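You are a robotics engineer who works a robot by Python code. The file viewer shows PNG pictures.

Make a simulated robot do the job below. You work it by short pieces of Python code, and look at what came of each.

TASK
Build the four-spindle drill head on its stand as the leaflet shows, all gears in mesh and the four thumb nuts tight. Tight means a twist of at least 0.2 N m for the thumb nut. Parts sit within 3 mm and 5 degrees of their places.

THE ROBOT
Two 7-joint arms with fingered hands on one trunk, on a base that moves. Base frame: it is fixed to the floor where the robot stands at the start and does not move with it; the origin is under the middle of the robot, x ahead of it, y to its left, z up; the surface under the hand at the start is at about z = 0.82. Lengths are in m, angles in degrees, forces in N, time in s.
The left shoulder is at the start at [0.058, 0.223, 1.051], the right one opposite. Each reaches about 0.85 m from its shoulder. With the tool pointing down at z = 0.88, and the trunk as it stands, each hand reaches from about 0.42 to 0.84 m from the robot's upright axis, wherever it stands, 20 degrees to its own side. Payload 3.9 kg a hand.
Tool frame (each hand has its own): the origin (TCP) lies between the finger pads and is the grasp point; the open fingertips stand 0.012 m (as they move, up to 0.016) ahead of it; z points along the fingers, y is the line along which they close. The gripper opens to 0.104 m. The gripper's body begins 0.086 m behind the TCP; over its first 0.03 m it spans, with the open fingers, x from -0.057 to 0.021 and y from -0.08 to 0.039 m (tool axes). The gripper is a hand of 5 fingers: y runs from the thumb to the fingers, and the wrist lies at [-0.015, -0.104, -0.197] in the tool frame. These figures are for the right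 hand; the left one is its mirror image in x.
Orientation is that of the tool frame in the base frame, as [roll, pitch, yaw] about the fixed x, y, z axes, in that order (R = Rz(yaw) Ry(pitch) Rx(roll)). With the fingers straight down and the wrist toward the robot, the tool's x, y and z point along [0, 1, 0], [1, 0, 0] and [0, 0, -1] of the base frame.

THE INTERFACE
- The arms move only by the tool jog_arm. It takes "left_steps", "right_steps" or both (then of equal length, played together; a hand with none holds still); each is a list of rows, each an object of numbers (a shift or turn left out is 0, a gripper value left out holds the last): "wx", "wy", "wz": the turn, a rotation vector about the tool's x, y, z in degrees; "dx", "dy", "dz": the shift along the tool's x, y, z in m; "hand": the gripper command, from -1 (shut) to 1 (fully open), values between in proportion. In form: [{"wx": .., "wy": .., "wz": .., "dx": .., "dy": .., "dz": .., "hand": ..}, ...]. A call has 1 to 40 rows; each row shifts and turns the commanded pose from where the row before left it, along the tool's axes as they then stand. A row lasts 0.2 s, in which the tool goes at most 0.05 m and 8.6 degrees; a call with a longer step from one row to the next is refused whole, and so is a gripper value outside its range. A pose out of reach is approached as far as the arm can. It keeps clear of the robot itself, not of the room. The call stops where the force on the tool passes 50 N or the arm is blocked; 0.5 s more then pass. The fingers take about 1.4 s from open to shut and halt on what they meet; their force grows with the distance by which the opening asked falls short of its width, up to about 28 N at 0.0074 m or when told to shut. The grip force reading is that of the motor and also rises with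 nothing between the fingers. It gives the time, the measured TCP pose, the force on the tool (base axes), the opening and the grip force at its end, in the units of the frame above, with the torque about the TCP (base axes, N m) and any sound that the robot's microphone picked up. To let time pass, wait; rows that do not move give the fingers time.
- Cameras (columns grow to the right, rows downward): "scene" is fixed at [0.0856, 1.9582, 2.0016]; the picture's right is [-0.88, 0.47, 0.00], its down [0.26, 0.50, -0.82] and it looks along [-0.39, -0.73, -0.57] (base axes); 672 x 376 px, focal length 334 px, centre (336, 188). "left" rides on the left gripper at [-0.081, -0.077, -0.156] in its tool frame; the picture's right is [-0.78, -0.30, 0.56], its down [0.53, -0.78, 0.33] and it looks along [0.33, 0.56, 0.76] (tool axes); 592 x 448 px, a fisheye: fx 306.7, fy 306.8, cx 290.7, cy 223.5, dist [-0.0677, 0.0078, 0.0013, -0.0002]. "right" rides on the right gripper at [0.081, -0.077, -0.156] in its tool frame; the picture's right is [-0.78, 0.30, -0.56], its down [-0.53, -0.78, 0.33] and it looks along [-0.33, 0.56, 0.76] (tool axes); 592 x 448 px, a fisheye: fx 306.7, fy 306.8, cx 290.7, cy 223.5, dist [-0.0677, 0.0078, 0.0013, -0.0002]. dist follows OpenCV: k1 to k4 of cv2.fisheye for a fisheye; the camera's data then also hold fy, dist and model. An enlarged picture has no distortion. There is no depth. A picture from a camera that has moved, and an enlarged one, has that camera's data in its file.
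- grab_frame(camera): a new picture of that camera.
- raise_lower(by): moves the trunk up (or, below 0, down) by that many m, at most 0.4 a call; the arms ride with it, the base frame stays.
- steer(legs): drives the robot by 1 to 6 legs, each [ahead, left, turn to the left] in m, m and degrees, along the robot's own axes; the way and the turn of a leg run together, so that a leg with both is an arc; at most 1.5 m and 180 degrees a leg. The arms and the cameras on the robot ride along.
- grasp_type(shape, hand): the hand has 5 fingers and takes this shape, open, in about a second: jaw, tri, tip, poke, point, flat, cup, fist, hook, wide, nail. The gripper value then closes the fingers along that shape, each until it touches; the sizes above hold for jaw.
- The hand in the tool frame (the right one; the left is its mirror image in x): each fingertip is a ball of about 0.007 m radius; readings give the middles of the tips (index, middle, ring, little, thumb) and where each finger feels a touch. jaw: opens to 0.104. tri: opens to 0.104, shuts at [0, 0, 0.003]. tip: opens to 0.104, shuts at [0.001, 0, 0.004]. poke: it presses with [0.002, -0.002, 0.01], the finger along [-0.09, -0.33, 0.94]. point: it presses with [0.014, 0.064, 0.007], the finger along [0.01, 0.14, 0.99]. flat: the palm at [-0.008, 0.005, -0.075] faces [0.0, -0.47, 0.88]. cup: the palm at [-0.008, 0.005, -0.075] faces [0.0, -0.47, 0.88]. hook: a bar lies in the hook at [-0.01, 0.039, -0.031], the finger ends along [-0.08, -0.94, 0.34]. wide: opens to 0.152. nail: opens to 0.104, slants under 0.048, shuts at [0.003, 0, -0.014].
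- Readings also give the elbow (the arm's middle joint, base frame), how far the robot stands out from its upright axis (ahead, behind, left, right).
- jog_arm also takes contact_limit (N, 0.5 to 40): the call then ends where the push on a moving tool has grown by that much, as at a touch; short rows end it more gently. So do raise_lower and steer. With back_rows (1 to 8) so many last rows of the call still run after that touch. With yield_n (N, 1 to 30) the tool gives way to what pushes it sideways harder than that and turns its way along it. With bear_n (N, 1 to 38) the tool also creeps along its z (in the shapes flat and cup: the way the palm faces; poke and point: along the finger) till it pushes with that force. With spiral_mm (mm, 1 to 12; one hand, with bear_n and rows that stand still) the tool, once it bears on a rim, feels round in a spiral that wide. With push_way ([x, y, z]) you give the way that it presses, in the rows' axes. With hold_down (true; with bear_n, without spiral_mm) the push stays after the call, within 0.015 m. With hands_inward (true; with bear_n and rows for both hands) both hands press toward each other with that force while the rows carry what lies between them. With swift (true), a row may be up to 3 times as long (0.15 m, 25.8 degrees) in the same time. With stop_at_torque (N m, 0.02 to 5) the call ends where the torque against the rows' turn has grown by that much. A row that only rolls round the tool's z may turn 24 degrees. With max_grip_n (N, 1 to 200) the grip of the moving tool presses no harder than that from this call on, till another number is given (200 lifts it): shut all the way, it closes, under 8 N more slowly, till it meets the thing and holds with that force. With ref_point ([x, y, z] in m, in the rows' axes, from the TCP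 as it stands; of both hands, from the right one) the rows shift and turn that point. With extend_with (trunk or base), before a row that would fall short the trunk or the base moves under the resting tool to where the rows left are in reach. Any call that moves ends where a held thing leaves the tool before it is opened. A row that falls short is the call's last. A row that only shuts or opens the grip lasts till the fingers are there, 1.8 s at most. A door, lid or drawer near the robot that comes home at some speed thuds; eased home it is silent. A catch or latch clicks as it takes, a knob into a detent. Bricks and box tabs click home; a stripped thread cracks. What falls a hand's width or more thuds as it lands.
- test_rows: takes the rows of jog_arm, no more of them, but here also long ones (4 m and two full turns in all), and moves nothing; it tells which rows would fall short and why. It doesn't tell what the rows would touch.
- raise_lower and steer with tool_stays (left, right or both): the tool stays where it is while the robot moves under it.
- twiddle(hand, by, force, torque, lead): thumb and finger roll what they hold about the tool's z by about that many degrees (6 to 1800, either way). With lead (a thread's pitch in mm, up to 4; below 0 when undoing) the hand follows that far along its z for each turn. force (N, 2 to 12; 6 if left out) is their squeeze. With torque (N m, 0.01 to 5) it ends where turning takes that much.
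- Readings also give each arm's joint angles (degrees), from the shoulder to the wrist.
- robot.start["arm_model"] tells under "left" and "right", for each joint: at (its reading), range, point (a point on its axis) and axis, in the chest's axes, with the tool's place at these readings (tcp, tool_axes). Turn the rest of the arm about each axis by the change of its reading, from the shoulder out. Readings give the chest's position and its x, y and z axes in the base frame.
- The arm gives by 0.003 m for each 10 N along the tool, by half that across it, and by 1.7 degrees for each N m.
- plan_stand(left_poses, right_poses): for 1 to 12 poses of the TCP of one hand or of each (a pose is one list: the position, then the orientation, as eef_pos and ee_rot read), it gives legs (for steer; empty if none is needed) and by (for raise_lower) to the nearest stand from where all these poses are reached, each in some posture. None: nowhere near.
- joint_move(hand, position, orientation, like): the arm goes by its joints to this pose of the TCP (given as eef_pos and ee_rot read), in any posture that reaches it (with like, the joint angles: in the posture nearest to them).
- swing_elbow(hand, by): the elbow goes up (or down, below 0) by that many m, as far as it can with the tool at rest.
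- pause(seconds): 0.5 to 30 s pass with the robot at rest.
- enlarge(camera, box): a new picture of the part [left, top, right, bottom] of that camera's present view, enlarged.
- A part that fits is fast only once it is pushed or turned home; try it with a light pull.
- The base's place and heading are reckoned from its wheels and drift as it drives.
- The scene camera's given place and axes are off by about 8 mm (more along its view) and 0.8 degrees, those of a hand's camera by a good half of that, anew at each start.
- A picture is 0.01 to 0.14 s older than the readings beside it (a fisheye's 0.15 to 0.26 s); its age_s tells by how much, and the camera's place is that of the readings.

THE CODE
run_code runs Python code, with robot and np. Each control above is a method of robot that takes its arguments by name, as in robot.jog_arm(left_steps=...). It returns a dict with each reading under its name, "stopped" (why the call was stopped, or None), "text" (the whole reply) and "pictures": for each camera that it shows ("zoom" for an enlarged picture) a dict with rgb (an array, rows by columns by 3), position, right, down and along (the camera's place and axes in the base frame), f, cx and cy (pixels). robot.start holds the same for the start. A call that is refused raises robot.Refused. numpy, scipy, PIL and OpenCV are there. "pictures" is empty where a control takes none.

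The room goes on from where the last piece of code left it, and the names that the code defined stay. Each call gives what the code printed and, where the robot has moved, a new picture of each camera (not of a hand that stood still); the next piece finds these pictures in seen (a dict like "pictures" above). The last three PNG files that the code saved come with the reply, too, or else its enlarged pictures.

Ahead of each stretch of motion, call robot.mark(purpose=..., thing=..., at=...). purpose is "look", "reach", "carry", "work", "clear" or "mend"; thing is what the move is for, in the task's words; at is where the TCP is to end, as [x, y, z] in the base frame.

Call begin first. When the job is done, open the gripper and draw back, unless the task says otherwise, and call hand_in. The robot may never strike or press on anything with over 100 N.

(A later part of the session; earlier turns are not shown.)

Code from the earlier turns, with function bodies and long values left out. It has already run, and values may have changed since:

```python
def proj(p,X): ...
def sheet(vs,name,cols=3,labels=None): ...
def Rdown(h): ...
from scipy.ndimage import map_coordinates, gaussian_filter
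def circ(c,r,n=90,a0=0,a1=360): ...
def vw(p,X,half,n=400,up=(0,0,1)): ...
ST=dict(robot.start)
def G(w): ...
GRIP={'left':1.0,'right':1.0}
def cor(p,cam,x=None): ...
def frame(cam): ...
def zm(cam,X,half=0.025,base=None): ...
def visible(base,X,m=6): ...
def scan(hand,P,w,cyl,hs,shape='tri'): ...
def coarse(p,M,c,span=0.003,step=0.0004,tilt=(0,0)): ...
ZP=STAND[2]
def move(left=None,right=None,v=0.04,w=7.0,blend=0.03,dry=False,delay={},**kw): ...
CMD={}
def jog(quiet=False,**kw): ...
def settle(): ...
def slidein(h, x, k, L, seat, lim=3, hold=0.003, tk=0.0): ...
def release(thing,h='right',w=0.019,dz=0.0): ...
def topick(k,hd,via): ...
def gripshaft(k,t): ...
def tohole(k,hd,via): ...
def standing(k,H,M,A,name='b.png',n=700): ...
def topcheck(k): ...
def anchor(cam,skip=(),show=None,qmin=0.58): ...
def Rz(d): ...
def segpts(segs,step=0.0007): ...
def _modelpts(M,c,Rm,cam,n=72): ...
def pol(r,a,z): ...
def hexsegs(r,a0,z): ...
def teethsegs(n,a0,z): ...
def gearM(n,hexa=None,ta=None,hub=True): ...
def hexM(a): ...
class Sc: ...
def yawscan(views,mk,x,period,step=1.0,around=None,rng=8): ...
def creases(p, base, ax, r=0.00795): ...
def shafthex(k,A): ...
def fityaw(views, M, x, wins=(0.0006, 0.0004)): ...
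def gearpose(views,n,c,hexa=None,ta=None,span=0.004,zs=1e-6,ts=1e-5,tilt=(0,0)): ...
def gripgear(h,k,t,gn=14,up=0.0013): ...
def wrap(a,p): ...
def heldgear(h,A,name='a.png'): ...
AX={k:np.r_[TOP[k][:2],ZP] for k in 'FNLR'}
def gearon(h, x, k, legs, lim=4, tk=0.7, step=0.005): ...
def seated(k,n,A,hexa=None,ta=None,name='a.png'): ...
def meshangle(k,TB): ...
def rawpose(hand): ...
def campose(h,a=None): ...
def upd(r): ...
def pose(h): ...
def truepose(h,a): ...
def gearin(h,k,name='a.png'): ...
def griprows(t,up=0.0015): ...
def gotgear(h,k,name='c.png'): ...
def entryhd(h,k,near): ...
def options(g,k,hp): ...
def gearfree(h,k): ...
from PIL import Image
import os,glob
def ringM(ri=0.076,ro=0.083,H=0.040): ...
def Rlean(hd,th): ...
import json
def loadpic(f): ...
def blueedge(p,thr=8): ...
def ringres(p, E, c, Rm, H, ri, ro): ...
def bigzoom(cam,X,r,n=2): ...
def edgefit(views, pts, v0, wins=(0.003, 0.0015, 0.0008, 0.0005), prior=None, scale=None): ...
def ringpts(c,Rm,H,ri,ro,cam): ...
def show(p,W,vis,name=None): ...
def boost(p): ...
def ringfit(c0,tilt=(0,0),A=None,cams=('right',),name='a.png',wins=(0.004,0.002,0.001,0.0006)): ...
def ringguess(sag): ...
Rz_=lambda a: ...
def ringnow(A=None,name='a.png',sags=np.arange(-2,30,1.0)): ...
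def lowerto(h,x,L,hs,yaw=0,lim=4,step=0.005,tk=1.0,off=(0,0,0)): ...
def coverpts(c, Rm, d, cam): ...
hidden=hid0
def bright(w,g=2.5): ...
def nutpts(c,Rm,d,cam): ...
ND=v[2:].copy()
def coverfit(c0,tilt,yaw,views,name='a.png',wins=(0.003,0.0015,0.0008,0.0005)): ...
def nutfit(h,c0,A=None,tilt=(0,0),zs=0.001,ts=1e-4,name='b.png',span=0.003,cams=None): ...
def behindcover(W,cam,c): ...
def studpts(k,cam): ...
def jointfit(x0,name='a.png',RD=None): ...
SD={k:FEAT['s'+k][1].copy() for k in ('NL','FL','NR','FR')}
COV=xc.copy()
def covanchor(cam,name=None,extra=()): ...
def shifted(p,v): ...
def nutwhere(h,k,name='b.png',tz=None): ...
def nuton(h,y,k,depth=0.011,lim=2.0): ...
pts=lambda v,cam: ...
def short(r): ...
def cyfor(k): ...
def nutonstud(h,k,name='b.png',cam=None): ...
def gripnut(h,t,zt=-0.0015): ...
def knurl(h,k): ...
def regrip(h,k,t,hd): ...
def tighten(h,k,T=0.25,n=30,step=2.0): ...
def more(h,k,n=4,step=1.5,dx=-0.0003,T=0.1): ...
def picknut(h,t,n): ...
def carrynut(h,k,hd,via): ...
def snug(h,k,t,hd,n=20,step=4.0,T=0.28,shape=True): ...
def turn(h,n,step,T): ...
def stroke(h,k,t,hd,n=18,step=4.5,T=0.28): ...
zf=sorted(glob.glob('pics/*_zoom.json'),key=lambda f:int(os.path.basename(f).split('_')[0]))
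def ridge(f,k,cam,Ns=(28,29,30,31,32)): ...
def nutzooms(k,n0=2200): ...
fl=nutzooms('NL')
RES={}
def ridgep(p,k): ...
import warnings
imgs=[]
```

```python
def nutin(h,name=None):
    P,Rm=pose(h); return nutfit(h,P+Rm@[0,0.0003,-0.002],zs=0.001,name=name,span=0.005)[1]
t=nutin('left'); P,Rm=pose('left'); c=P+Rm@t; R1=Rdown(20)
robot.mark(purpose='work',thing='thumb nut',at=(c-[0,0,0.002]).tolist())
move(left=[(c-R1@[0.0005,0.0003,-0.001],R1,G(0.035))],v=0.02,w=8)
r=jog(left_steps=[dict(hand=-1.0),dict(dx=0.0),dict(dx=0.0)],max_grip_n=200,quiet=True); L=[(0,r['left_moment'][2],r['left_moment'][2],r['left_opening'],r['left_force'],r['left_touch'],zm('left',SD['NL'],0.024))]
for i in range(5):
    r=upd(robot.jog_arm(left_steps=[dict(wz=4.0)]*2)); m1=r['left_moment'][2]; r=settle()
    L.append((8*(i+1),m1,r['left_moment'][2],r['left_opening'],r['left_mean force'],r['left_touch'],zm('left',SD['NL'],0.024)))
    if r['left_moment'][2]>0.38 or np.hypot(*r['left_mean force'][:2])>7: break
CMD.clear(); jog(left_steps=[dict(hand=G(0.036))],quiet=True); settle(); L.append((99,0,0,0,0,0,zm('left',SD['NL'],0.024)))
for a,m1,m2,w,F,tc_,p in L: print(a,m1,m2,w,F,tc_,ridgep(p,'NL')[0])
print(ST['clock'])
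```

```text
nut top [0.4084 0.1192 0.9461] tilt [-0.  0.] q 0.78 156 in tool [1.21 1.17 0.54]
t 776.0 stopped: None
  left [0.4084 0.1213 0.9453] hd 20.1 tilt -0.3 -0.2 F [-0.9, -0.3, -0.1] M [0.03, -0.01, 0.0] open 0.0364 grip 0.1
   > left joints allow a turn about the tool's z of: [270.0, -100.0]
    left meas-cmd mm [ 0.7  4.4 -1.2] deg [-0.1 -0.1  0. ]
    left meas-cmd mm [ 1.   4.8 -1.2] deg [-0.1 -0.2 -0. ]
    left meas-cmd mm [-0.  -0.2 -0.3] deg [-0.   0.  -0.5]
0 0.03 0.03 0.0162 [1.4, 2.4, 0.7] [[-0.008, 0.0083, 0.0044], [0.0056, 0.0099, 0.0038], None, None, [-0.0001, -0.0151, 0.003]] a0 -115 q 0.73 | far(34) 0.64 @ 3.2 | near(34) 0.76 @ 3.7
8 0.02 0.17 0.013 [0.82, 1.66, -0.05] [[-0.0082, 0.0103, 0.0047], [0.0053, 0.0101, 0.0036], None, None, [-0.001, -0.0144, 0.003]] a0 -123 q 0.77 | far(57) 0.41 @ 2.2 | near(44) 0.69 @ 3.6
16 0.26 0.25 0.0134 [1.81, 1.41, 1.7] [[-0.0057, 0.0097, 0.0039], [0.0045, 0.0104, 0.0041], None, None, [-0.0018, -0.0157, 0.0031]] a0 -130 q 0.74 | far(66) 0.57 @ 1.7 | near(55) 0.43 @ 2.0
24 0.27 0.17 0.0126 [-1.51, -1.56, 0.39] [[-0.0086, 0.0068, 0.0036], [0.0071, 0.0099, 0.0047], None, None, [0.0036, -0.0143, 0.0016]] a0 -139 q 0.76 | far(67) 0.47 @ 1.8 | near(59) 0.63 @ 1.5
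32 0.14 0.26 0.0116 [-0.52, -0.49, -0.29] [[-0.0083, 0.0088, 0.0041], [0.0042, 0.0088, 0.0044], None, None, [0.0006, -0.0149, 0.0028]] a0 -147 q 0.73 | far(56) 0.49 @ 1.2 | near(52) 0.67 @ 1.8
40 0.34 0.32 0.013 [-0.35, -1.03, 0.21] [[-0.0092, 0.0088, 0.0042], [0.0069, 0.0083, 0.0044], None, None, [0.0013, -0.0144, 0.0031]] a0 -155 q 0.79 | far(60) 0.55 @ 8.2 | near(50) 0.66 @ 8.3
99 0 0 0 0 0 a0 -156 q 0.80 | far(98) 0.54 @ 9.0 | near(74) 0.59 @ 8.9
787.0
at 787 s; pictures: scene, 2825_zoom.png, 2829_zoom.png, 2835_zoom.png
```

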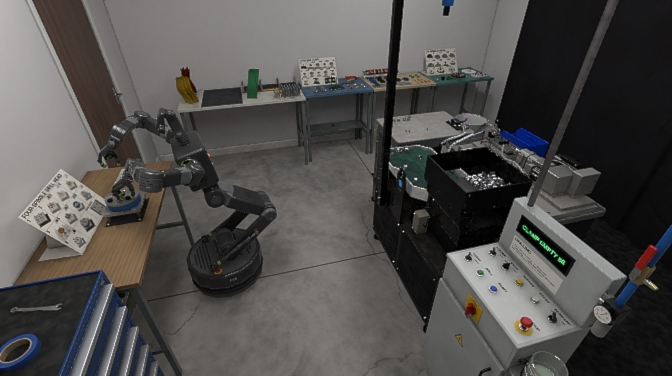

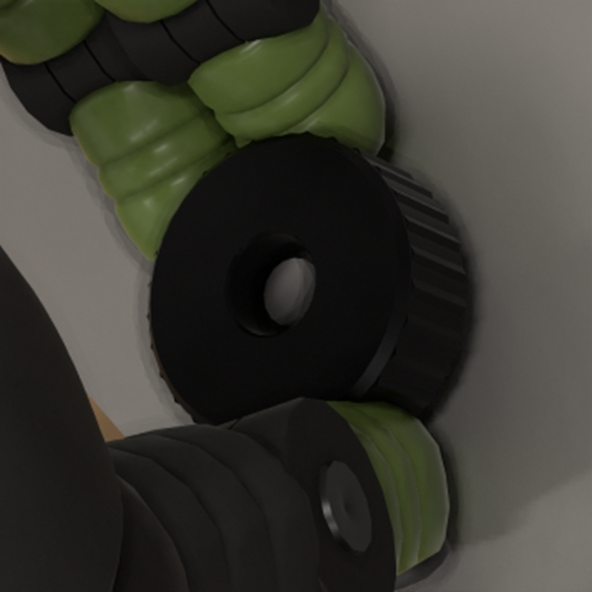

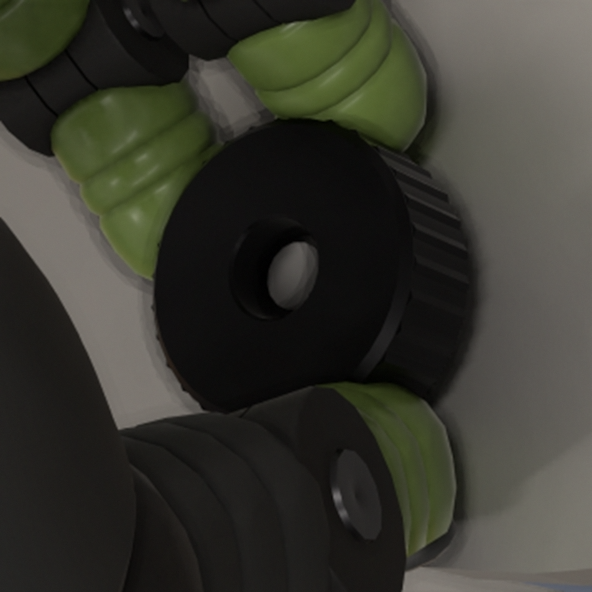

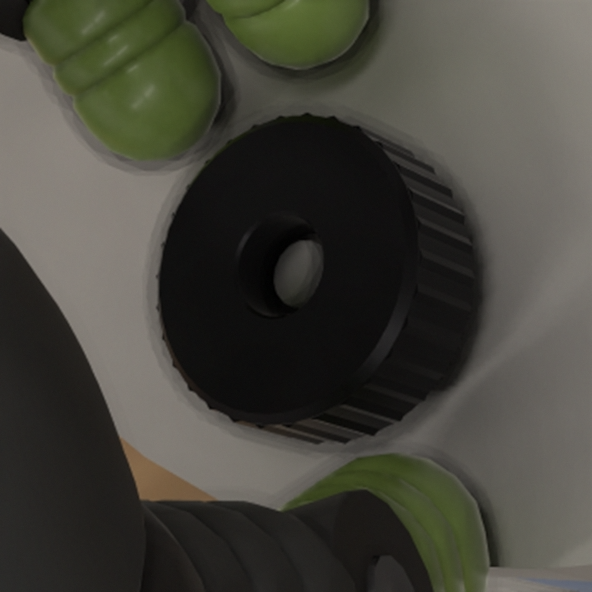

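```python
def topup(h,k,n=11,step=4.0,T=0.33,zt=-0.001):
    P,Rm=pose(h); xn,t=nutfit(h,SD[k]+[0,0,0.0042],zs=0.0015,name='b.png',span=0.006); d=t-[0.0005,0.0003,zt]; assert np.abs(d[:2]).max()<0.006 and 0.01<d[2]<0.025
    p0=zm(h,SD[k],0.024)
    rows=[dict(dx=float(d[0]*a),dy=float(d[1]*a),dz=float(d[2]*b)) for a,b in ((0.6,0.2),(0.4,0.3),(0,0.3),(0,0.2))]+[dict(dx=0.0),dict(hand=-1.0),dict(dx=0.0),dict(dx=0.0)]
    r=jog(**{h+'_steps':rows},max_grip_n=200,quiet=True); print('gripped',r[h+'_moment'],r[h+'_gripper_force'],r[h+'_force'])
    turn(h,n,step,T); settle(); p1=zm(h,SD[k],0.024); print('before',ridgep(p0,k)[0]); print('after ',ridgep(p1,k)[0],ST['clock'])
Pl,Rl=pose('left'); g=GRIP['left']; c=SD['FL']+[0,0,0.0042]
robot.mark(purpose='reach',thing='thumb nut',at=(c-[0,0,0.002]).tolist())
move(left=[(Pl+[0,0,0.02],Rl,g),(Pl+[0.012,0,0.036],Rl,g),(c+[-0.01,0.002,0.036],Rdown(-12),g),(c+[0,0,0.018],Rdown(-10),g)],v=0.03,w=8,blend=0.015); settle()
topup('left','FL')
```

```text
t 788.7 stopped: None
  left [0.4935 0.1008 0.9664] hd -10.2 tilt -0.0 -0.2 F [-0.8, 0.6, -0.4] M [0.0, 0.01, -0.02] open 0.0376 grip 0.2
   > left joints allow a turn about the tool's z of: [200.0, -140.0]
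    left meas-cmd mm [ 0.4 -0.4  0.1] deg [-0.2  0.  -0.7]
nut top [0.4944 0.1008 0.9464] tilt [-0.  0.] q 0.79 141 in tool [ 0.39  1.01 19.93]
    left meas-cmd mm [-0.6 -0.2 -0. ] deg [-0.3  0.  -0.8]
gripped [-0.05, -0.02, -0.03] 19.6 [-1.6, 0.3, -0.2]
    left meas-cmd mm [0. 0. 0.] deg [0. 0. 0.]
{'stopped': 'stopped in row 11 (left hand): the torque grew by the amount asked; the commanded pose is now the measured one', 'clock': 795.4}
['clock: 795.4', "left joints allow a turn about the tool's z of: [170.0, -190.0]", 'stopped in row 11 (left hand): the torque grew by the amount asked; the commanded pose is now the measured one']
moments [[-0.02, -0.03, 0.3], [-0.02, -0.07, 0.34]] turned 42.7 [[-0.0141, 0.0109, 0.0037], [0.009, 0.007, 0.0018], None, None, [-0.0065, -0.0108, 0.001]] [-0.03, 2.7, 0.09] 0.0107 27.7
    left meas-cmd mm [-1.5 -1.1  0.5] deg [ 0.1  0.2 -0.4]
before a0 -146 q 0.79 | far(154) 0.57 @ 4.7 | near(74) 0.53 @ 4.8
after  a0 169 q 0.91 | far(79) 0.38 @ 9.0 | near(72) 0.70 @ 8.8 798.0
at 798 s; pictures: scene, left, b.png
```

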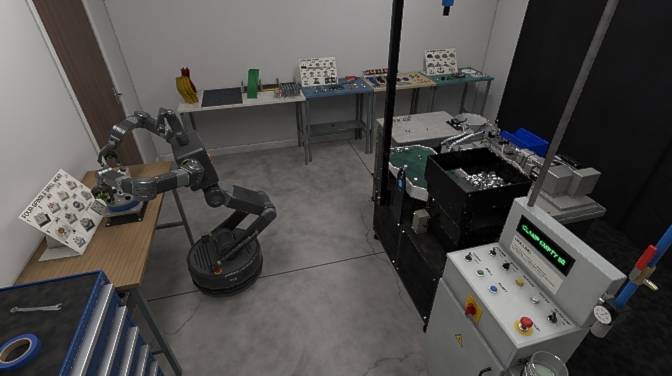

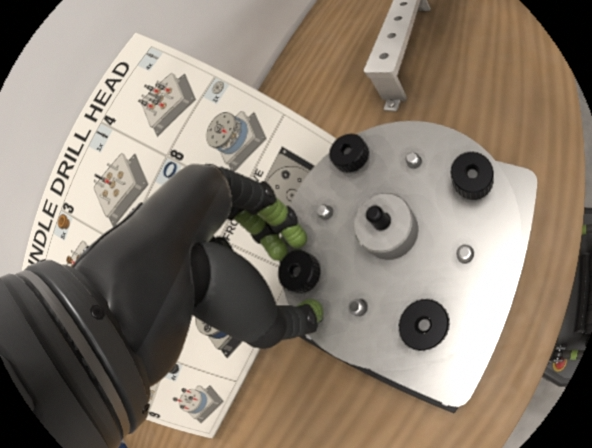

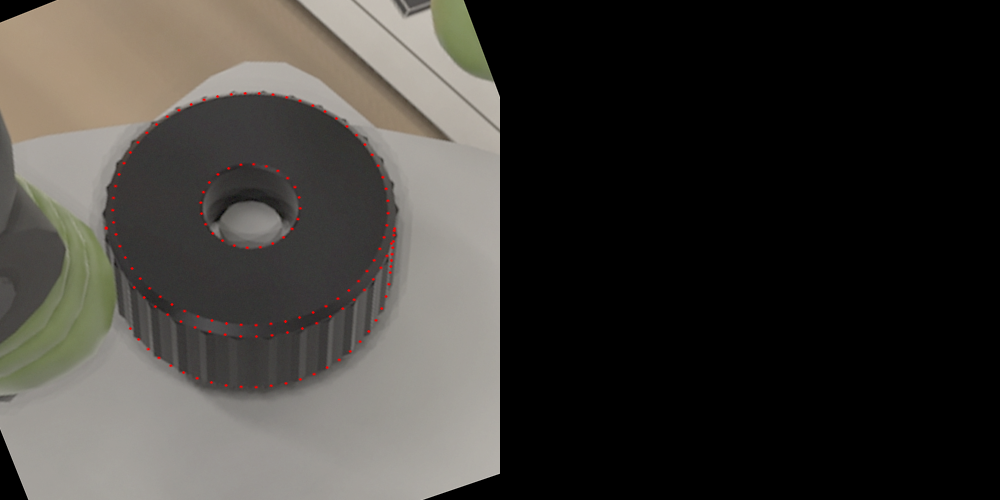

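```python
def phases(cams=('left','right')):
    for k in SD:
        for cm in cams:
            b=frame(cm)
            if visible(b,SD[k],12) and hidden(circ(SD[k],0.014,24),b['position']).mean()<0.5:
                print(ST['clock'],k,cm,ridgep(zm(cm,SD[k],0.024),k)[0])
phases()
for w in (0.02,0.035): scan('right',np.r_[SD['FR'][:2],ZP+0.0625],w,cyfor('FR'),range(-30,41,10),'tri')
```

```text
798.0 NL left a0 177 q 0.85 | far(154) 0.59 @ 9.1 | near(74) 0.34 @ 3.0
798.0 FL left a0 169 q 0.90 | far(77) 0.35 @ 9.1 | near(74) 0.69 @ 8.8
798.0 NR left a0 94 q 0.86 | far(154) 0.66 @ 1.6 | near(74) 0.07 @ 1.2
798.0 FR left a0 131 q 0.79 | far(154) 0.52 @ 11.1 | near(74) 0.28 @ 8.9
right -30:13 -20:13 -10:12 0:12 10:13 20:15 30:12 40:10
right -30:10 -20:9 -10:7 0:7 10:9 20:12 30:10 40:6
at 798 s; pictures: 2869_zoom.png, 2873_zoom.png, 2877_zoom.png
```

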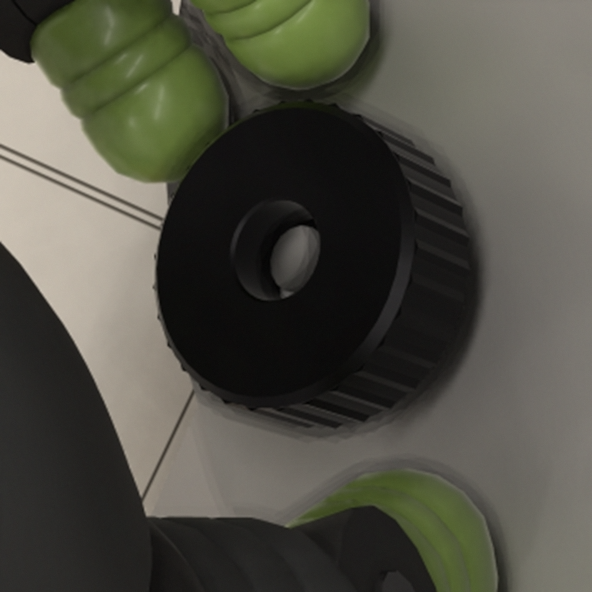

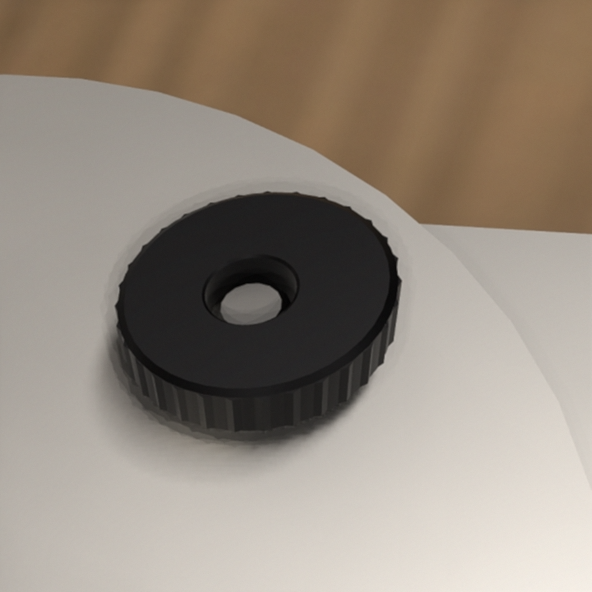

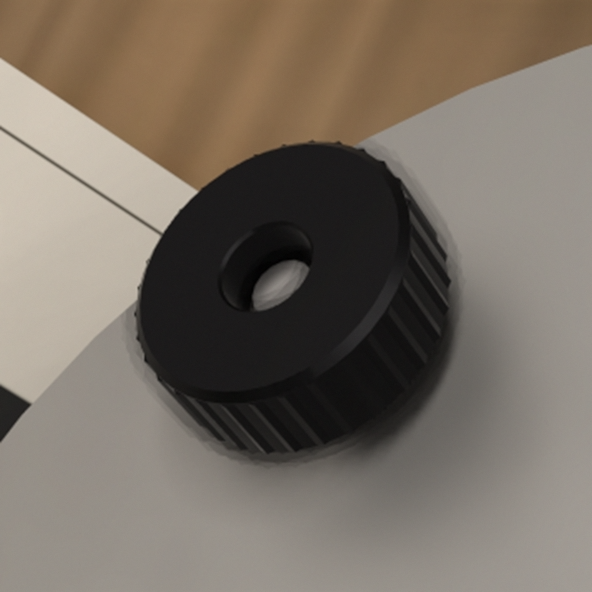

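```python
Pl,Rl=pose('left'); Pr,Rr=pose('right'); g=GRIP['left']; c=SD['FR']+[0,0,0.0042]; gr=G(0.036)
robot.mark(purpose='reach',thing='thumb nut',at=(c-[0,0,0.002]).tolist())
Lw=[(Pl+[0,0,0.025],Rl,g),(Pl+[-0.005,0.03,0.045],Rl,g),(np.array([0.40,0.29,0.985]),Rdown(-60),G(0.06))]
Rw=[(c+[0,-0.06,0.045],Rdown(15),gr),(c+[0,-0.005,0.038],Rdown(28),gr),(c+[0,0,0.018],Rdown(28),gr)]
move(left=Lw,right=Rw,v=0.035,w=8,blend=0.015,delay={'right':4}); settle()
topup('right','FR',n=12)
phases()
```

```text
t 801.6 stopped: None
  left [0.4004 0.2888 0.9865] hd -60.0 tilt -0.1 0.4 F [-0.5, 0.7, -1.2] M [-0.02, 0.03, 0.05] open 0.0582 grip 0.1
  right [0.4737 0.0155 0.9664] hd 27.8 tilt 0.1 0.1 F [-0.6, 0.1, 0.3] M [0.02, 0.01, -0.01] open 0.0353 grip 0.1
   > left joints allow a turn about the tool's z of: [160.0, -190.0]
   > right joints allow a turn about the tool's z of: [160.0, -40.0]
    left meas-cmd mm [ 0.3 -1.7  2.6] deg [ 0.2 -0.2 -0.3]
    right meas-cmd mm [0.3 1.1 0.4] deg [ 0.   0.1 -0.2]
nut top [0.4739 0.0142 0.9464] tilt [-0.  0.] q 0.81 141 in tool [-1.13 -0.37 20.08]
    right meas-cmd mm [1.7 0.4 1.7] deg [ 0.1 -0.  -0.2]
gripped [0.01, -0.04, -0.05] 19.7 [0.0, 1.5, -0.2]
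    right meas-cmd mm [-2.2 -5.9  0.6] deg [-0.3  0.1 -0.3]
{'stopped': None, 'clock': 808.1}
['clock: 808.1', "right joints allow a turn about the tool's z of: [280.0, -80.0]"]
moments [[-0.01, -0.05, 0.09], [-0.08, 0.05, -0.02]] turned 48.5 [[0.0118, 0.0047, 0.0042], None, None, None, [-0.0086, -0.0022, 0.0004]] [-1.24, -13.78, 1.65] 0.0076 27.9
    right meas-cmd mm [ 2.5 -4.9  2.8] deg [-0.4 -0.2 -0.6]
before a0 160 q 0.89 | far(95) 0.26 @ 5.9 | near(74) 0.34 @ 7.0
after  a0 112 q 0.87 | far(142) 0.58 @ 7.3 | near(74) 0.70 @ 6.6 811.3
811.3 NL left a0 120 q 0.88 | far(154) 0.39 @ 10.9 | near(74) 0.19 @ 3.6
811.3 NL right a0 -14 q 0.84 | far(154) 0.68 @ 11.3 | near(74) 0.05 @ 8.3
811.3 FL left a0 133 q 0.87 | far(154) 0.38 @ 10.8 | near(74) 0.26 @ 4.4
811.3 FL right a0 168 q 0.88 | far(154) 0.48 @ 11.1 | near(74) 0.27 @ 10.9
811.3 NR left a0 109 q 0.83 | far(100) 0.26 @ 1.8 | near(74) 0.43 @ 4.4
811.3 NR right a0 60 q 0.81 | far(154) 0.66 @ 3.3 | near(74) 0.11 @ 3.4
811.3 FR left a0 121 q 0.86 | far(29) 0.12 @ 2.5 | near(55) 0.57 @ 7.9
811.3 FR right a0 112 q 0.87 | far(150) 0.58 @ 7.3 | near(74) 0.70 @ 6.6
at 811 s; pictures: scene, right, left, b.png
```

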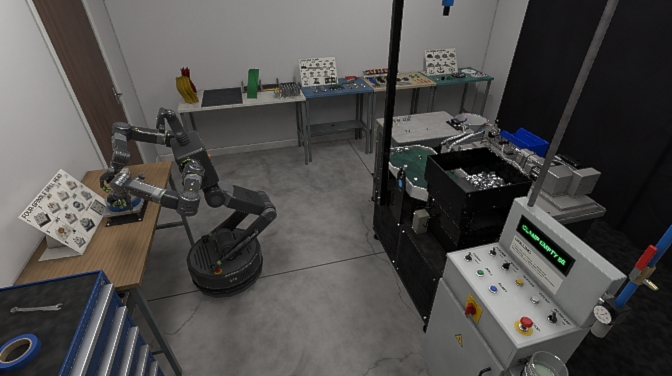

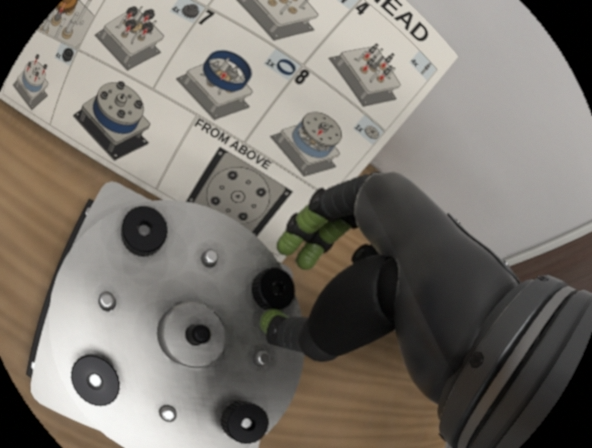

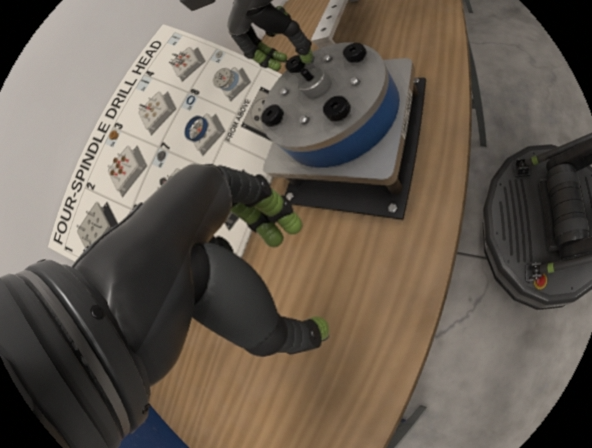

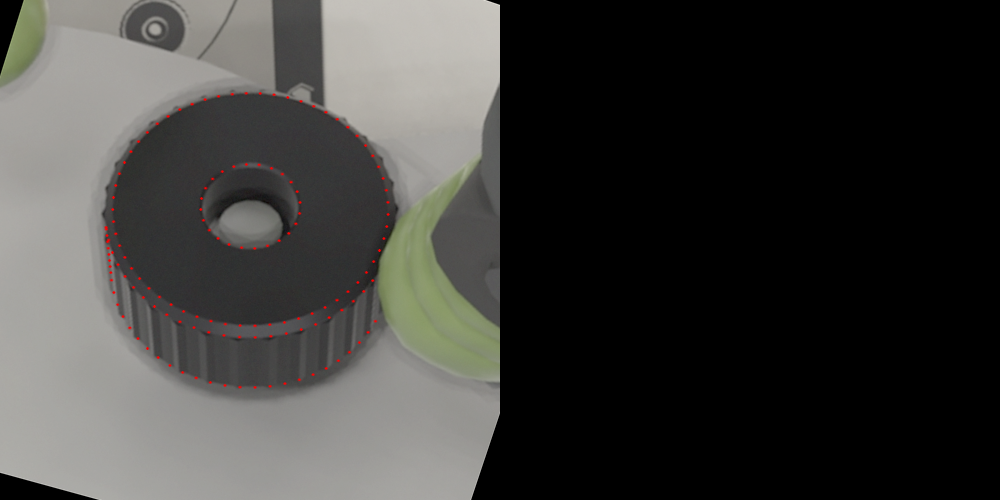

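```python
def coveryaw(cam,p=None):
    p=p or bigzoom(cam,COV[:3]+[0,0,0.02],0.092); res=[]
    for k in 'FNLR':
        X=np.r_[AX[k][:2],COV[2]]
        if hidden(circ(X,0.007,12),p['position']).mean()>0.1 or not visible(frame(cam),X,10): continue
        res.append(bright(vw(zm(cam,X,0.012),X+[0,0,0.002],0.011,300),1.2))
    return res
xr_=coverfit(COV[:3],(0,0),np.degrees(COV[5]),[bigzoom('right',COV[:3]+[0,0,0.02],0.092)],name=None)
tiles=coveryaw('right'); sheet(tiles,'b.png',4)
imgs=[]
zz=[f for f in zf]; zf=sorted(glob.glob('pics/*_zoom.json'),key=lambda f:int(os.path.basename(f).split('_')[0]))
for f in nutzooms('FR',2540):
    d=json.load(open(f)); cam='right' if abs(np.linalg.norm(np.array(d['position'])-SD['FR'])-0.2)<0.012 and d['position'][1]<0.125 else 'left'
    o,I=ridgep(cor(loadpic(f),cam),'FR'); print(f[5:9],np.round(d['position'],3),o); imgs.append(I)
Image.fromarray(np.vstack(imgs)).save('a.png')
```

```text
cover top [0.4392 0.0677 0.9319] tilt [-0.17  0.05] yaw -13.15 q 0.91 327
2542 [0.416 0.109 1.103] a0 121 q 0.85 | far(69) 0.55 @ 5.3 | near(56) 0.70 @ 4.5
2549 [0.424 0.112 1.103] a0 117 q 0.84 | far(50) 0.53 @ 4.4 | near(60) 0.70 @ 4.9
2877 [0.38  0.116 1.099] a0 130 q 0.79 | far(154) 0.51 @ 10.4 | near(74) 0.28 @ 9.1
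2889 [0.368 0.052 1.124] a0 161 q 0.78 | far(38) 0.47 @ 1.2 | near(74) 0.25 @ 5.4
2926 [0.433 0.113 1.104] a0 112 q 0.87 | far(150) 0.58 @ 7.3 | near(74) 0.70 @ 6.6
at 811 s; pictures: b.png, a.png
```

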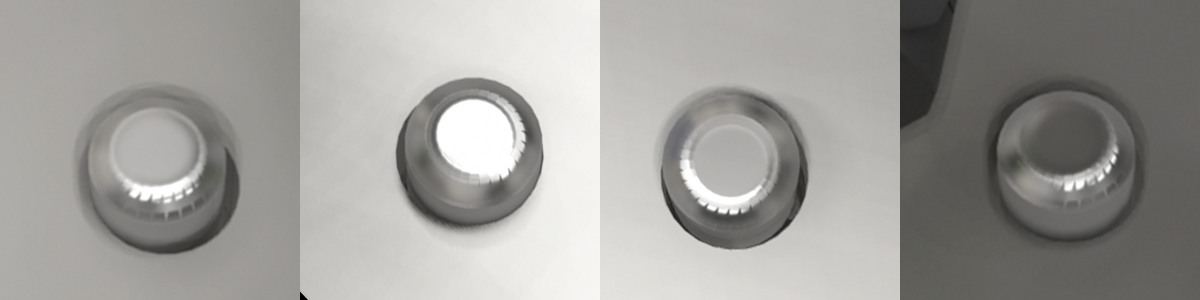

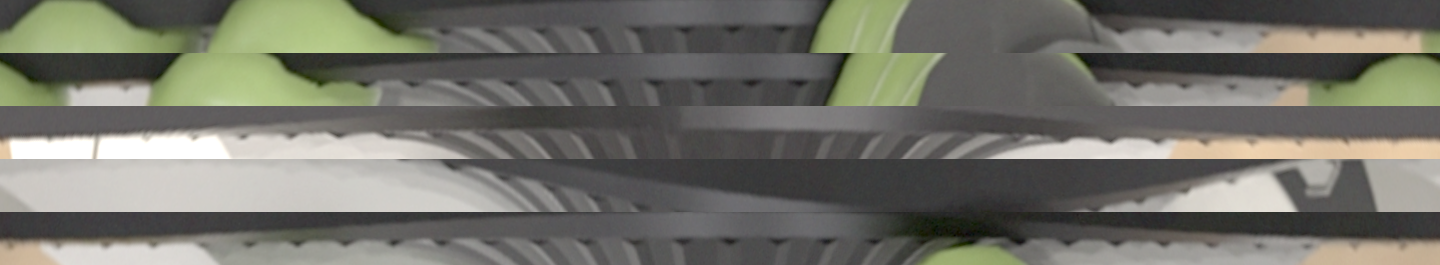

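```python
CMD.clear(); P,Rm=pose('right'); xn,t=nutfit('right',SD['FR']+[0,0,0.0042],zs=0.0015,name='b.png',span=0.007); assert np.abs(t[:2]).max()<0.007
c=P+Rm@t; R1=Rdown(25); robot.mark(purpose='mend',thing='thumb nut',at=(c-[0,0,0.002]).tolist())
move(right=[(c-R1@[0.0003,0.0003,-0.0012],R1,G(0.036))],v=0.02,w=8); settle()
t=nutin('right'); d=t-[0.0002,0.0003,-0.0012]; p0=zm('right',SD['FR'],0.024)
r=jog(right_steps=[dict(dx=float(d[0]),dy=float(d[1]),dz=float(d[2])),dict(dx=0.0),dict(hand=-1.0),dict(dx=0.0)],max_grip_n=200,quiet=True); print(r['right_force'],r['right_moment'],r['right_touch']); L=[]
for i in range(6):
    r=upd(robot.jog_arm(right_steps=[dict(wz=3.5)]*2)); m1=r['right_moment'][2]; r=settle(); m2=r['right_moment'][2]
    L.append((7*(i+1),m1,m2,r['right_opening'],r['right_mean force'],r['right_touch'],zm('right',SD['FR'],0.024)))
    if (m1+m2)/2>0.295 or np.hypot(*r['right_mean force'][:2])>6: break
CMD.clear(); jog(right_steps=[dict(hand=G(0.036))],quiet=True); settle()
print('before',ridgep(p0,'FR')[0])
for a,m1,m2,w,F,tc_,p in L: print(a,m1,m2,w,F,tc_,ridgep(p,'FR')[0])
phases(('right',))
```

```text
nut top [0.473  0.0146 0.9463] tilt [-0.  0.] q 0.86 145 in tool [ 5.08 -5.46  1.23]
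t 813.3 stopped: None
  right [0.4701 0.0202 0.9435] hd 25.4 tilt -0.2 0.4 F [0.4, -0.5, -0.5] M [-0.01, -0.01, 0.0] open 0.0374 grip 0.1
   > right joints allow a turn about the tool's z of: [330.0, -40.0]
    right meas-cmd mm [-2.8  6.  -1.7] deg [0.4 0.  0.4]
nut top [0.4741 0.0146 0.9458] tilt [-0.  0.] q 0.83 156 in tool [-6.87  1.21 -2.12]
    right meas-cmd mm [-1.6  3.8 -1.4] deg [0.4 0.1 0.4]
[0.1, -2.2, -0.2] [0.02, -0.03, 0.04] [[0.0068, 0.0113, 0.0023], [-0.0061, 0.0112, 0.0042], None, None, [0.001, -0.0125, 0.002]]
    right meas-cmd mm [-0.2 -0.8 -0.2] deg [-0.3 -0.   0.2]
before a0 157 q 0.87 | far(83) 0.30 @ 5.0 | near(70) 0.69 @ 6.5
7 0.04 0.01 0.0167 [-1.15, -2.42, 0.18] [[0.0074, 0.012, 0.0034], [-0.0047, 0.0112, 0.0031], None, None, [-0.0003, -0.0129, 0.0022]] a0 153 q 0.87 | far(61) 0.55 @ 5.3 | near(64) 0.71 @ 5.6
14 0.12 0.12 0.0157 [-2.05, -4.39, 0.54] [[0.0086, 0.0125, 0.0025], [-0.0054, 0.0111, 0.003], None, None, [0.0002, -0.0136, 0.002]] a0 145 q 0.81 | far(62) 0.59 @ 1.4 | near(65) 0.71 @ 1.8
21 0.17 0.18 0.0164 [-2.24, -1.63, 0.13] [[0.0071, 0.0112, 0.0033], [-0.0052, 0.0109, 0.0033], None, None, [0.0018, -0.0131, 0.003]] a0 138 q 0.80 | far(62) 0.61 @ 8.1 | near(46) 0.72 @ 7.1
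28 0.15 0.15 0.0161 [-2.21, -0.9, -0.06] [[0.0073, 0.0108, 0.0034], [-0.0044, 0.011, 0.0037], None, None, [0.0013, -0.0137, 0.0027]] a0 131 q 0.83 | far(67) 0.58 @ 5.3 | near(51) 0.70 @ 4.7
35 0.11 0.11 0.0158 [-6.59, -7.14, 0.77] [[0.0087, 0.0128, 0.0036], [-0.0071, 0.0063, 0.0068], None, None, [0.0032, -0.0114, 0.0014]] a0 125 q 0.88 | far(61) 0.49 @ 2.3 | near(54) 0.71 @ 2.7
825.1 NL right a0 -81 q 0.98 | far(154) 0.72 @ 11.3 | near(64) 0.20 @ 7.4
825.1 FL right a0 177 q 0.83 | far(143) 0.50 @ 10.4 | near(74) 0.41 @ 11.0
825.1 NR right a0 73 q 0.88 | far(154) 0.64 @ 3.4 | near(74) 0.37 @ 3.4
825.1 FR right a0 125 q 0.92 | far(83) 0.62 @ 3.2 | near(74) 0.70 @ 3.2
at 825 s; pictures: scene, right, b.png
```

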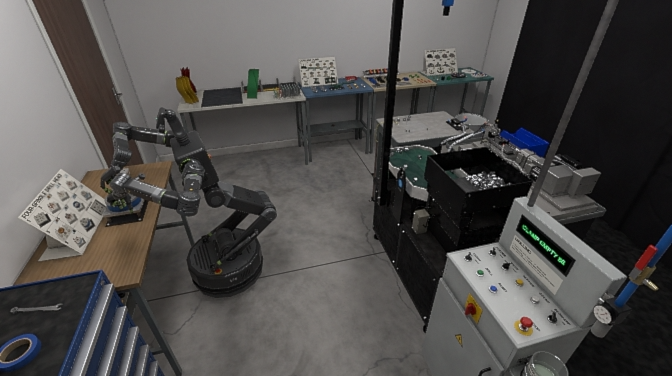

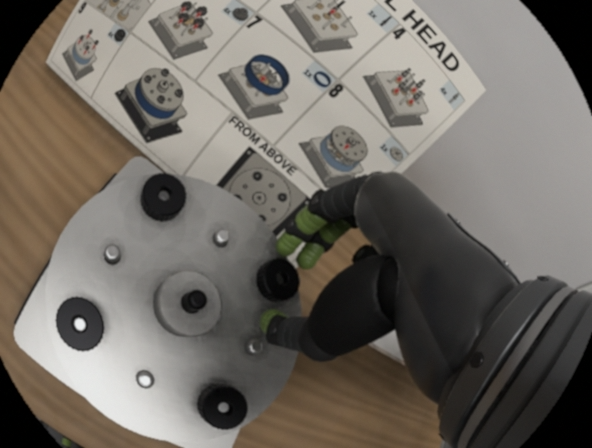

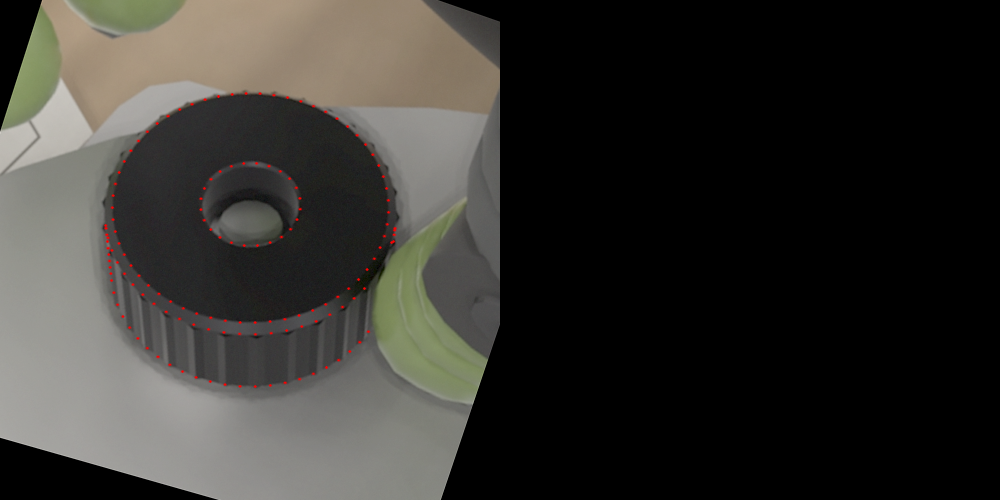

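```python
print(ST['right_mean force'],ST['right_opening']); t=nutin('right')
for w in (0.02,0.035): scan('left',np.r_[SD['FR'][:2],ZP+0.0625],w,cyfor('FR'),range(-100,61,10),'tri')
Pl,Rl=pose('left'); Pr,Rr=pose('right'); g=GRIP['right']; c=SD['FR']+[0,0,0.0042]; gl=G(0.036); CMD.clear()
Rw=[(Pr+[0,0,0.03],Rr,g),(Pr+[0,-0.04,0.05],Rr,g),(np.array([0.46,-0.27,1.0]),Rdown(-20),G(0.06))]
for hd in (45,35,10):
    Lw=[(np.array([0.44,0.14,1.0]),Rdown(hd-35),gl),(c+[-0.003,0.02,0.045],Rdown(hd),gl),(c+[0,0,0.036],Rdown(hd),gl),(c+[0,0,0.018],Rdown(hd),gl)]
    rows,tx=move(left=Lw+[(c,Rdown(hd),gl),(c,Rdown(hd-50),gl)],right=Rw,v=0.035,w=8,blend=0.015,delay={'left':4},dry=True); print(hd,len(rows['left_steps']),tx[:160].split('\n')[0])
```

```text
[0.2, 0.21, 0.31] 0.0363
nut top [0.4733 0.0148 0.947 ] tilt [-0. -0.] q 0.92 154 in tool [ 5.43  0.7  -1.18]
left -100:13 -90:14 -80:12 -70:9 -60:8 -50:9 -40:11 -30:13 -20:13 -10:12 0:12 10:13 20:15 30:12 40:9 50:8 60:9
left -100:8 -90:10 -80:8 -70:5 -60:3 -50:4 -40:6 -30:10 -20:9 -10:7 0:7 10:9 20:12 30:9 40:6 50:4 60:4
45 27 every row is in reach
35 26 every row is in reach
10 23 every row is in reach
at 825 s; pictures: scene, 2998_zoom.png
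```

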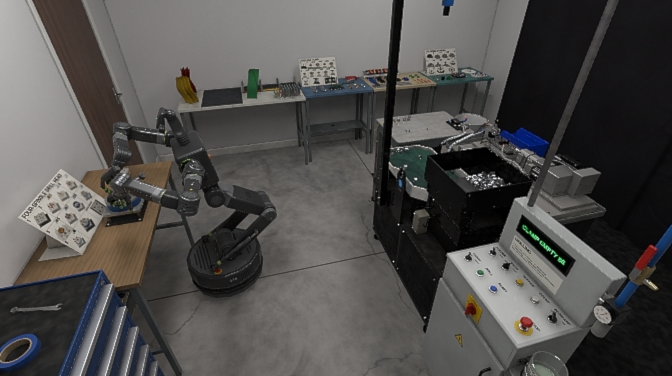

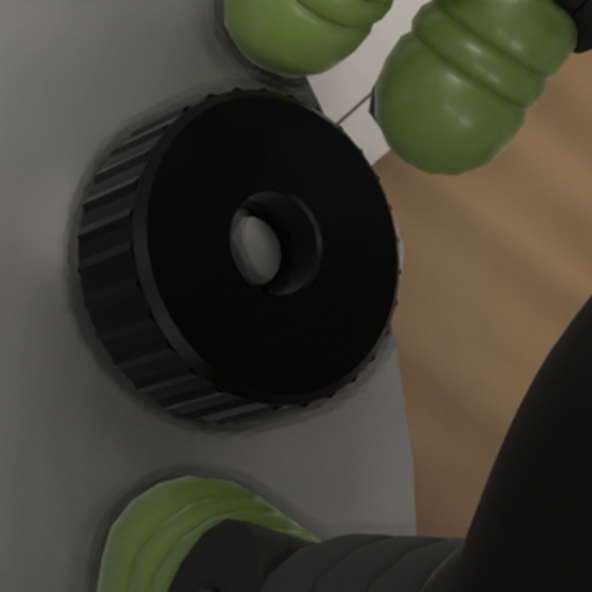

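```python
hd=10; Lw=[(np.array([0.44,0.14,1.0]),Rdown(hd-30),gl),(c+[-0.003,0.02,0.047],Rdown(hd),gl),(c+[0,0,0.036],Rdown(hd),gl),(c+[0,0,0.018],Rdown(hd),gl)]
robot.mark(purpose='mend',thing='thumb nut',at=(c-[0,0,0.002]).tolist())
move(left=Lw,right=Rw,v=0.035,w=8,blend=0.015,delay={'left':4}); settle()
xn,t=nutfit('left',SD['FR']+[0,0,0.0042],zs=0.0015,name='b.png',span=0.006); print(ST['left_mean force']); phases(('left',))
```

```text
t 829.6 stopped: None
  left [0.4758 0.0163 0.9644] hd 10.1 tilt 0.3 0.2 F [0.2, -0.4, 0.3] M [0.02, -0.03, 0.0] open 0.0347 grip 0.0
  right [ 0.4621 -0.2666  0.9931] hd -20.0 tilt 0.7 1.1 F [-1.0, 0.1, 1.0] M [-0.01, -0.02, 0.01] open 0.0597 grip 0.1
   > left joints allow a turn about the tool's z of: [230.0, -110.0]
   > right joints allow a turn about the tool's z of: [290.0, -50.0]
    left meas-cmd mm [ 2.4  1.9 -1.6] deg [0.2 0.3 0.1]
    right meas-cmd mm [ 2.1  3.4 -6.9] deg [ 1.3  0.3 -0.1]
nut top [0.475  0.0156 0.946 ] tilt [0. 0.] q 0.89 132 in tool [-0.37 -0.63 18.46]
[0.28, -0.13, 0.13]
830.1 NL left a0 -89 q 0.88 | far(29) 0.70 @ 11.4 | near(74) 0.29 @ 5.1
830.1 NR left a0 -79 q 0.82 | far(154) 0.62 @ 3.5 | near(74) 0.65 @ 2.8
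830.1 FR left a0 -125 q 0.90 | far(154) 0.63 @ 2.8 | near(68) 0.53 @ 2.7
at 830 s; pictures: scene, right, left, b.png
```

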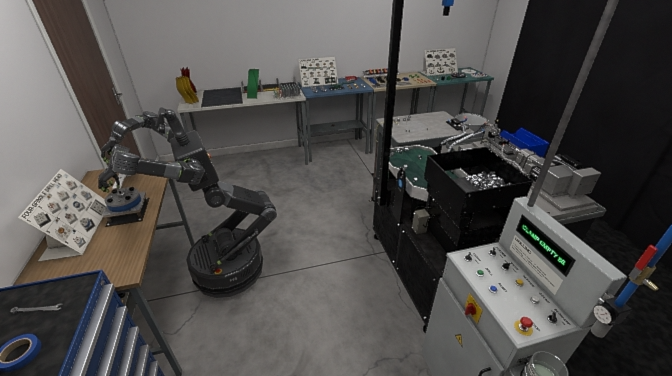

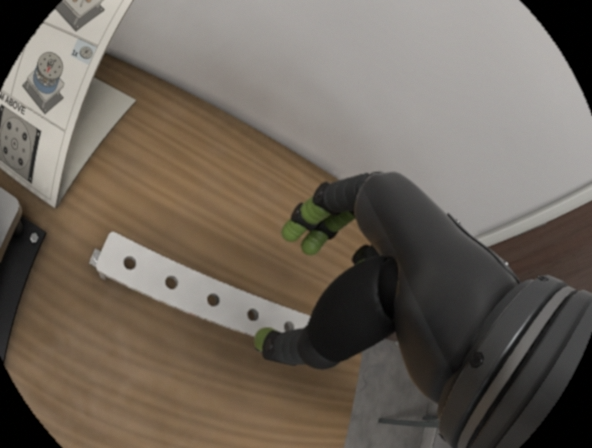

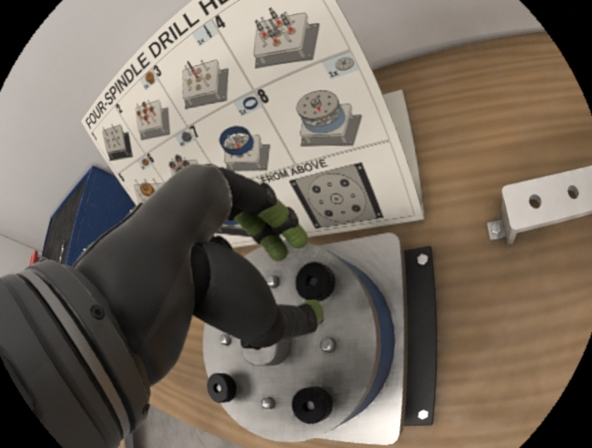

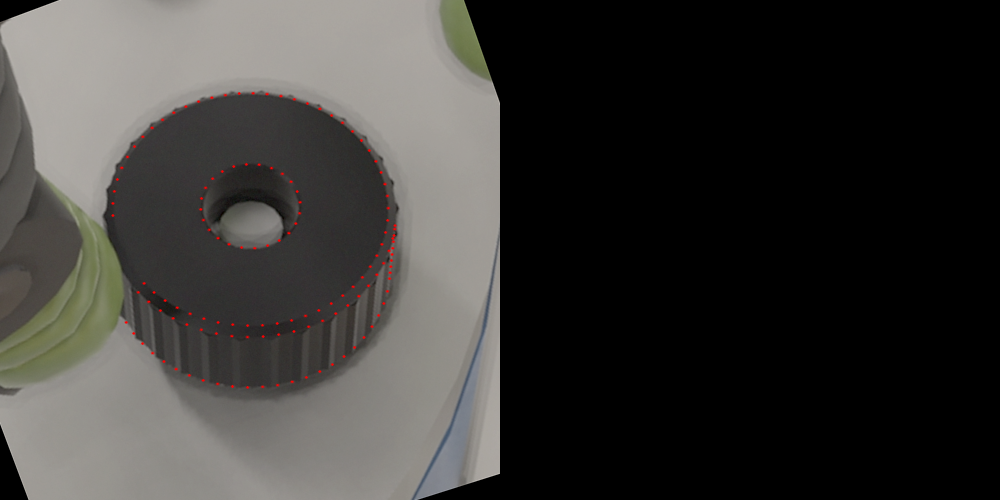

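```python
def steps(h,k,n=7,T=0.3):
    L=[]
    for i in range(n):
        r=upd(robot.jog_arm(**{h+'_steps':[dict(wz=4.0)]*2})); m1=r[h+'_moment'][2]; r=settle(); m2=r[h+'_moment'][2]
        L.append((8*(i+1),m1,m2,r[h+'_opening'],r[h+'_mean force'],r[h+'_touch'],zm(h,SD[k],0.024)))
        if (m1+m2)/2>T or np.hypot(*r[h+'_mean force'][:2])>7: break
    CMD.clear(); jog(**{h+'_steps':[dict(hand=G(0.037))]},quiet=True); settle()
    for a,m1,m2,w,F,tc_,p in L: print(a,m1,m2,w,F,tc_,ridgep(p,k)[0])
d=t-[0.0005,0.0003,-0.001]
rows=[dict(dx=float(d[0]*a),dy=float(d[1]*a),dz=float(d[2]*b)) for a,b in ((0.6,0.2),(0.4,0.3),(0,0.3),(0,0.2))]+[dict(dx=0.0),dict(hand=-1.0),dict(dx=0.0),dict(dx=0.0)]
r=jog(left_steps=rows,max_grip_n=200,quiet=True); print('gripped',r['left_moment'],r['left_gripper_force'],r['left_force'])
robot.mark(purpose='work',thing='thumb nut',at=pose('left')[0].tolist())
steps('left','FR'); print(ST['left_mean force']); phases(('left',)); t=nutin('left','b.png')
```

```text
left meas-cmd mm [ 5.2 11.3 -1.3] deg [0.4 0.3 0.5]
gripped [0.03, -0.01, 0.07] 27.9 [8.3, 13.6, -0.5]
    left meas-cmd mm [2.3 1.2 0.7] deg [ 0.1 -0.2  0.5]
8 0.14 0.14 0.0 [17.16, 7.16, -0.04] [[-0.0101, 0.006, 0.0048], None, None, None, None] a0 -132 q 0.83 | far(33) 0.69 @ 4.6 | near(74) 0.68 @ 5.1
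[-1.54, -0.32, -0.07]
837.9 NL left a0 -91 q 0.87 | far(154) 0.49 @ 0.0 | near(74) 0.35 @ 4.9
837.9 NR left a0 -81 q 0.80 | far(154) 0.55 @ 3.0 | near(74) 0.65 @ 3.5
837.9 FR left a0 -132 q 0.84 | far(132) 0.62 @ 2.1 | near(66) 0.55 @ 2.9
nut top [0.4822 0.0169 0.9492] tilt [ 0. -0.] q 0.80 122 in tool [-4.41 -0.26 -2.75]
at 838 s; pictures: scene, left, b.png
```

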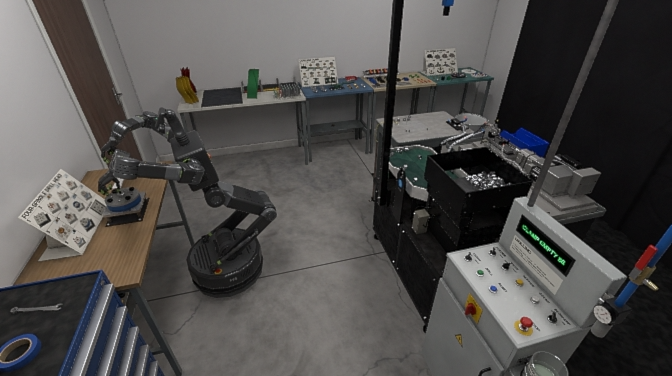

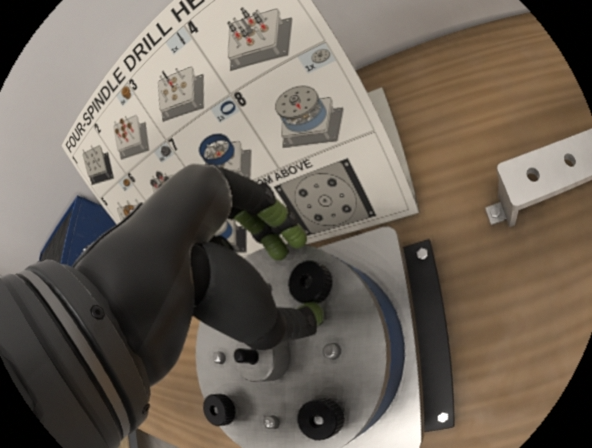

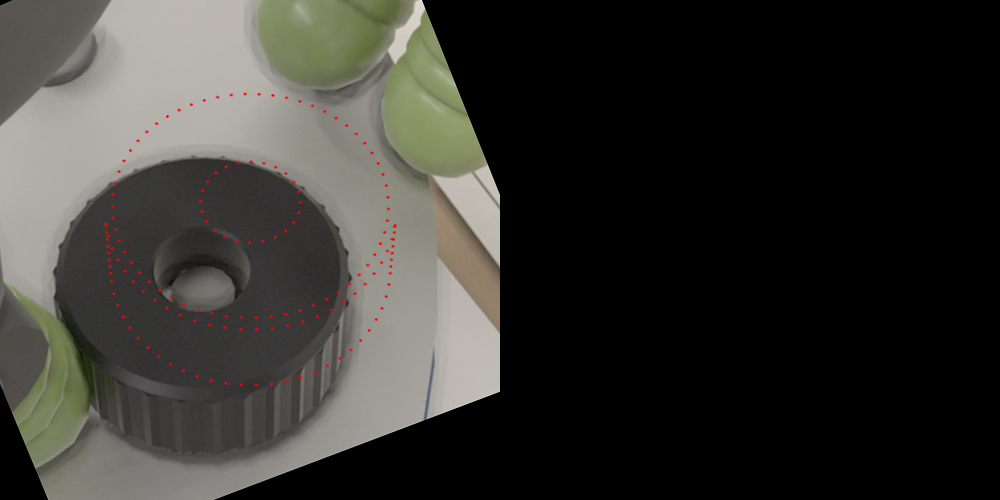

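```python
xn,t=nutfit('left',SD['FR']+[0,0,0.0042],zs=0.0015,name=None,span=0.005); print(pose('left')[0],ST['left_eef_pos'],ST['left_joint angles'],ST['left_elbow'])
d=t-[0.001,0.0003,-0.001]; assert np.abs(d).max()<0.013
robot.mark(purpose='mend',thing='thumb nut',at=(SD['FR']+[0,0,0.003]).tolist())
jog(left_steps=[dict(dx=float(d[0]*a),dy=float(d[1]*a),dz=float(d[2]*a)) for a in (0.35,0.4,0.25)]); settle()
xn,t=nutfit('left',SD['FR']+[0,0,0.0042],zs=0.0015,name='b.png',span=0.005); print(ST['left_mean force'],ST['left_fingertips'])
off=covanchor('left',None,[SD['FR']]); P,Rm=pose('left'); print('by cover anchor',Rm.T@(SD['FR']+[0,0,0.0042]-off-P)*1000); print(ridgep(zm('left',SD['FR'],0.024),'FR')[0])
```

```text
nut top [0.4748 0.0159 0.9469] tilt [0. 0.] q 0.87 139 in tool [-5.09 -7.68 -0.51]
[0.4822 0.0214 0.9465] [0.4819, 0.0204, 0.9458] [131.7, 20.7, -107.4, 113.2, 77.7, -76.6, 97.4] [0.3213, 0.3209, 1.2144]
t 839.0 stopped: None
  left [0.4668 0.0113 0.9444] hd 2.3 tilt 0.0 0.1 F [0.0, 1.4, 4.2] M [-0.03, -0.18, 0.04] open 0.0373 grip 0.1
   > left joints allow a turn about the tool's z of: [230.0, -120.0]
    left meas-cmd mm [-5.2 -2.3 -0.9] deg [-0.1  0.3 -0.4]
nut top [0.4757 0.016  0.9458] tilt [0. 0.] q 0.81 156 in tool [ 4.45  9.18 -1.5 ]
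[1.42, 1.5, 2.79] [[-0.0083, 0.0267, 0.0044], [0.008, 0.0263, 0.0044], [0.0252, -0.0066, -0.0546], [0.036, -0.0075, -0.0615], [0.001, -0.0259, 0.0031]]
left cover anchor [-1.09 -0.66  1.53] q 0.97 149
by cover anchor [ 3.6211  7.9331 -2.1458]
a0 -135 q 0.79 | far(82) 0.64 @ 8.8 | near(74) 0.71 @ 9.1
at 840 s; pictures: scene, left, b.png
```

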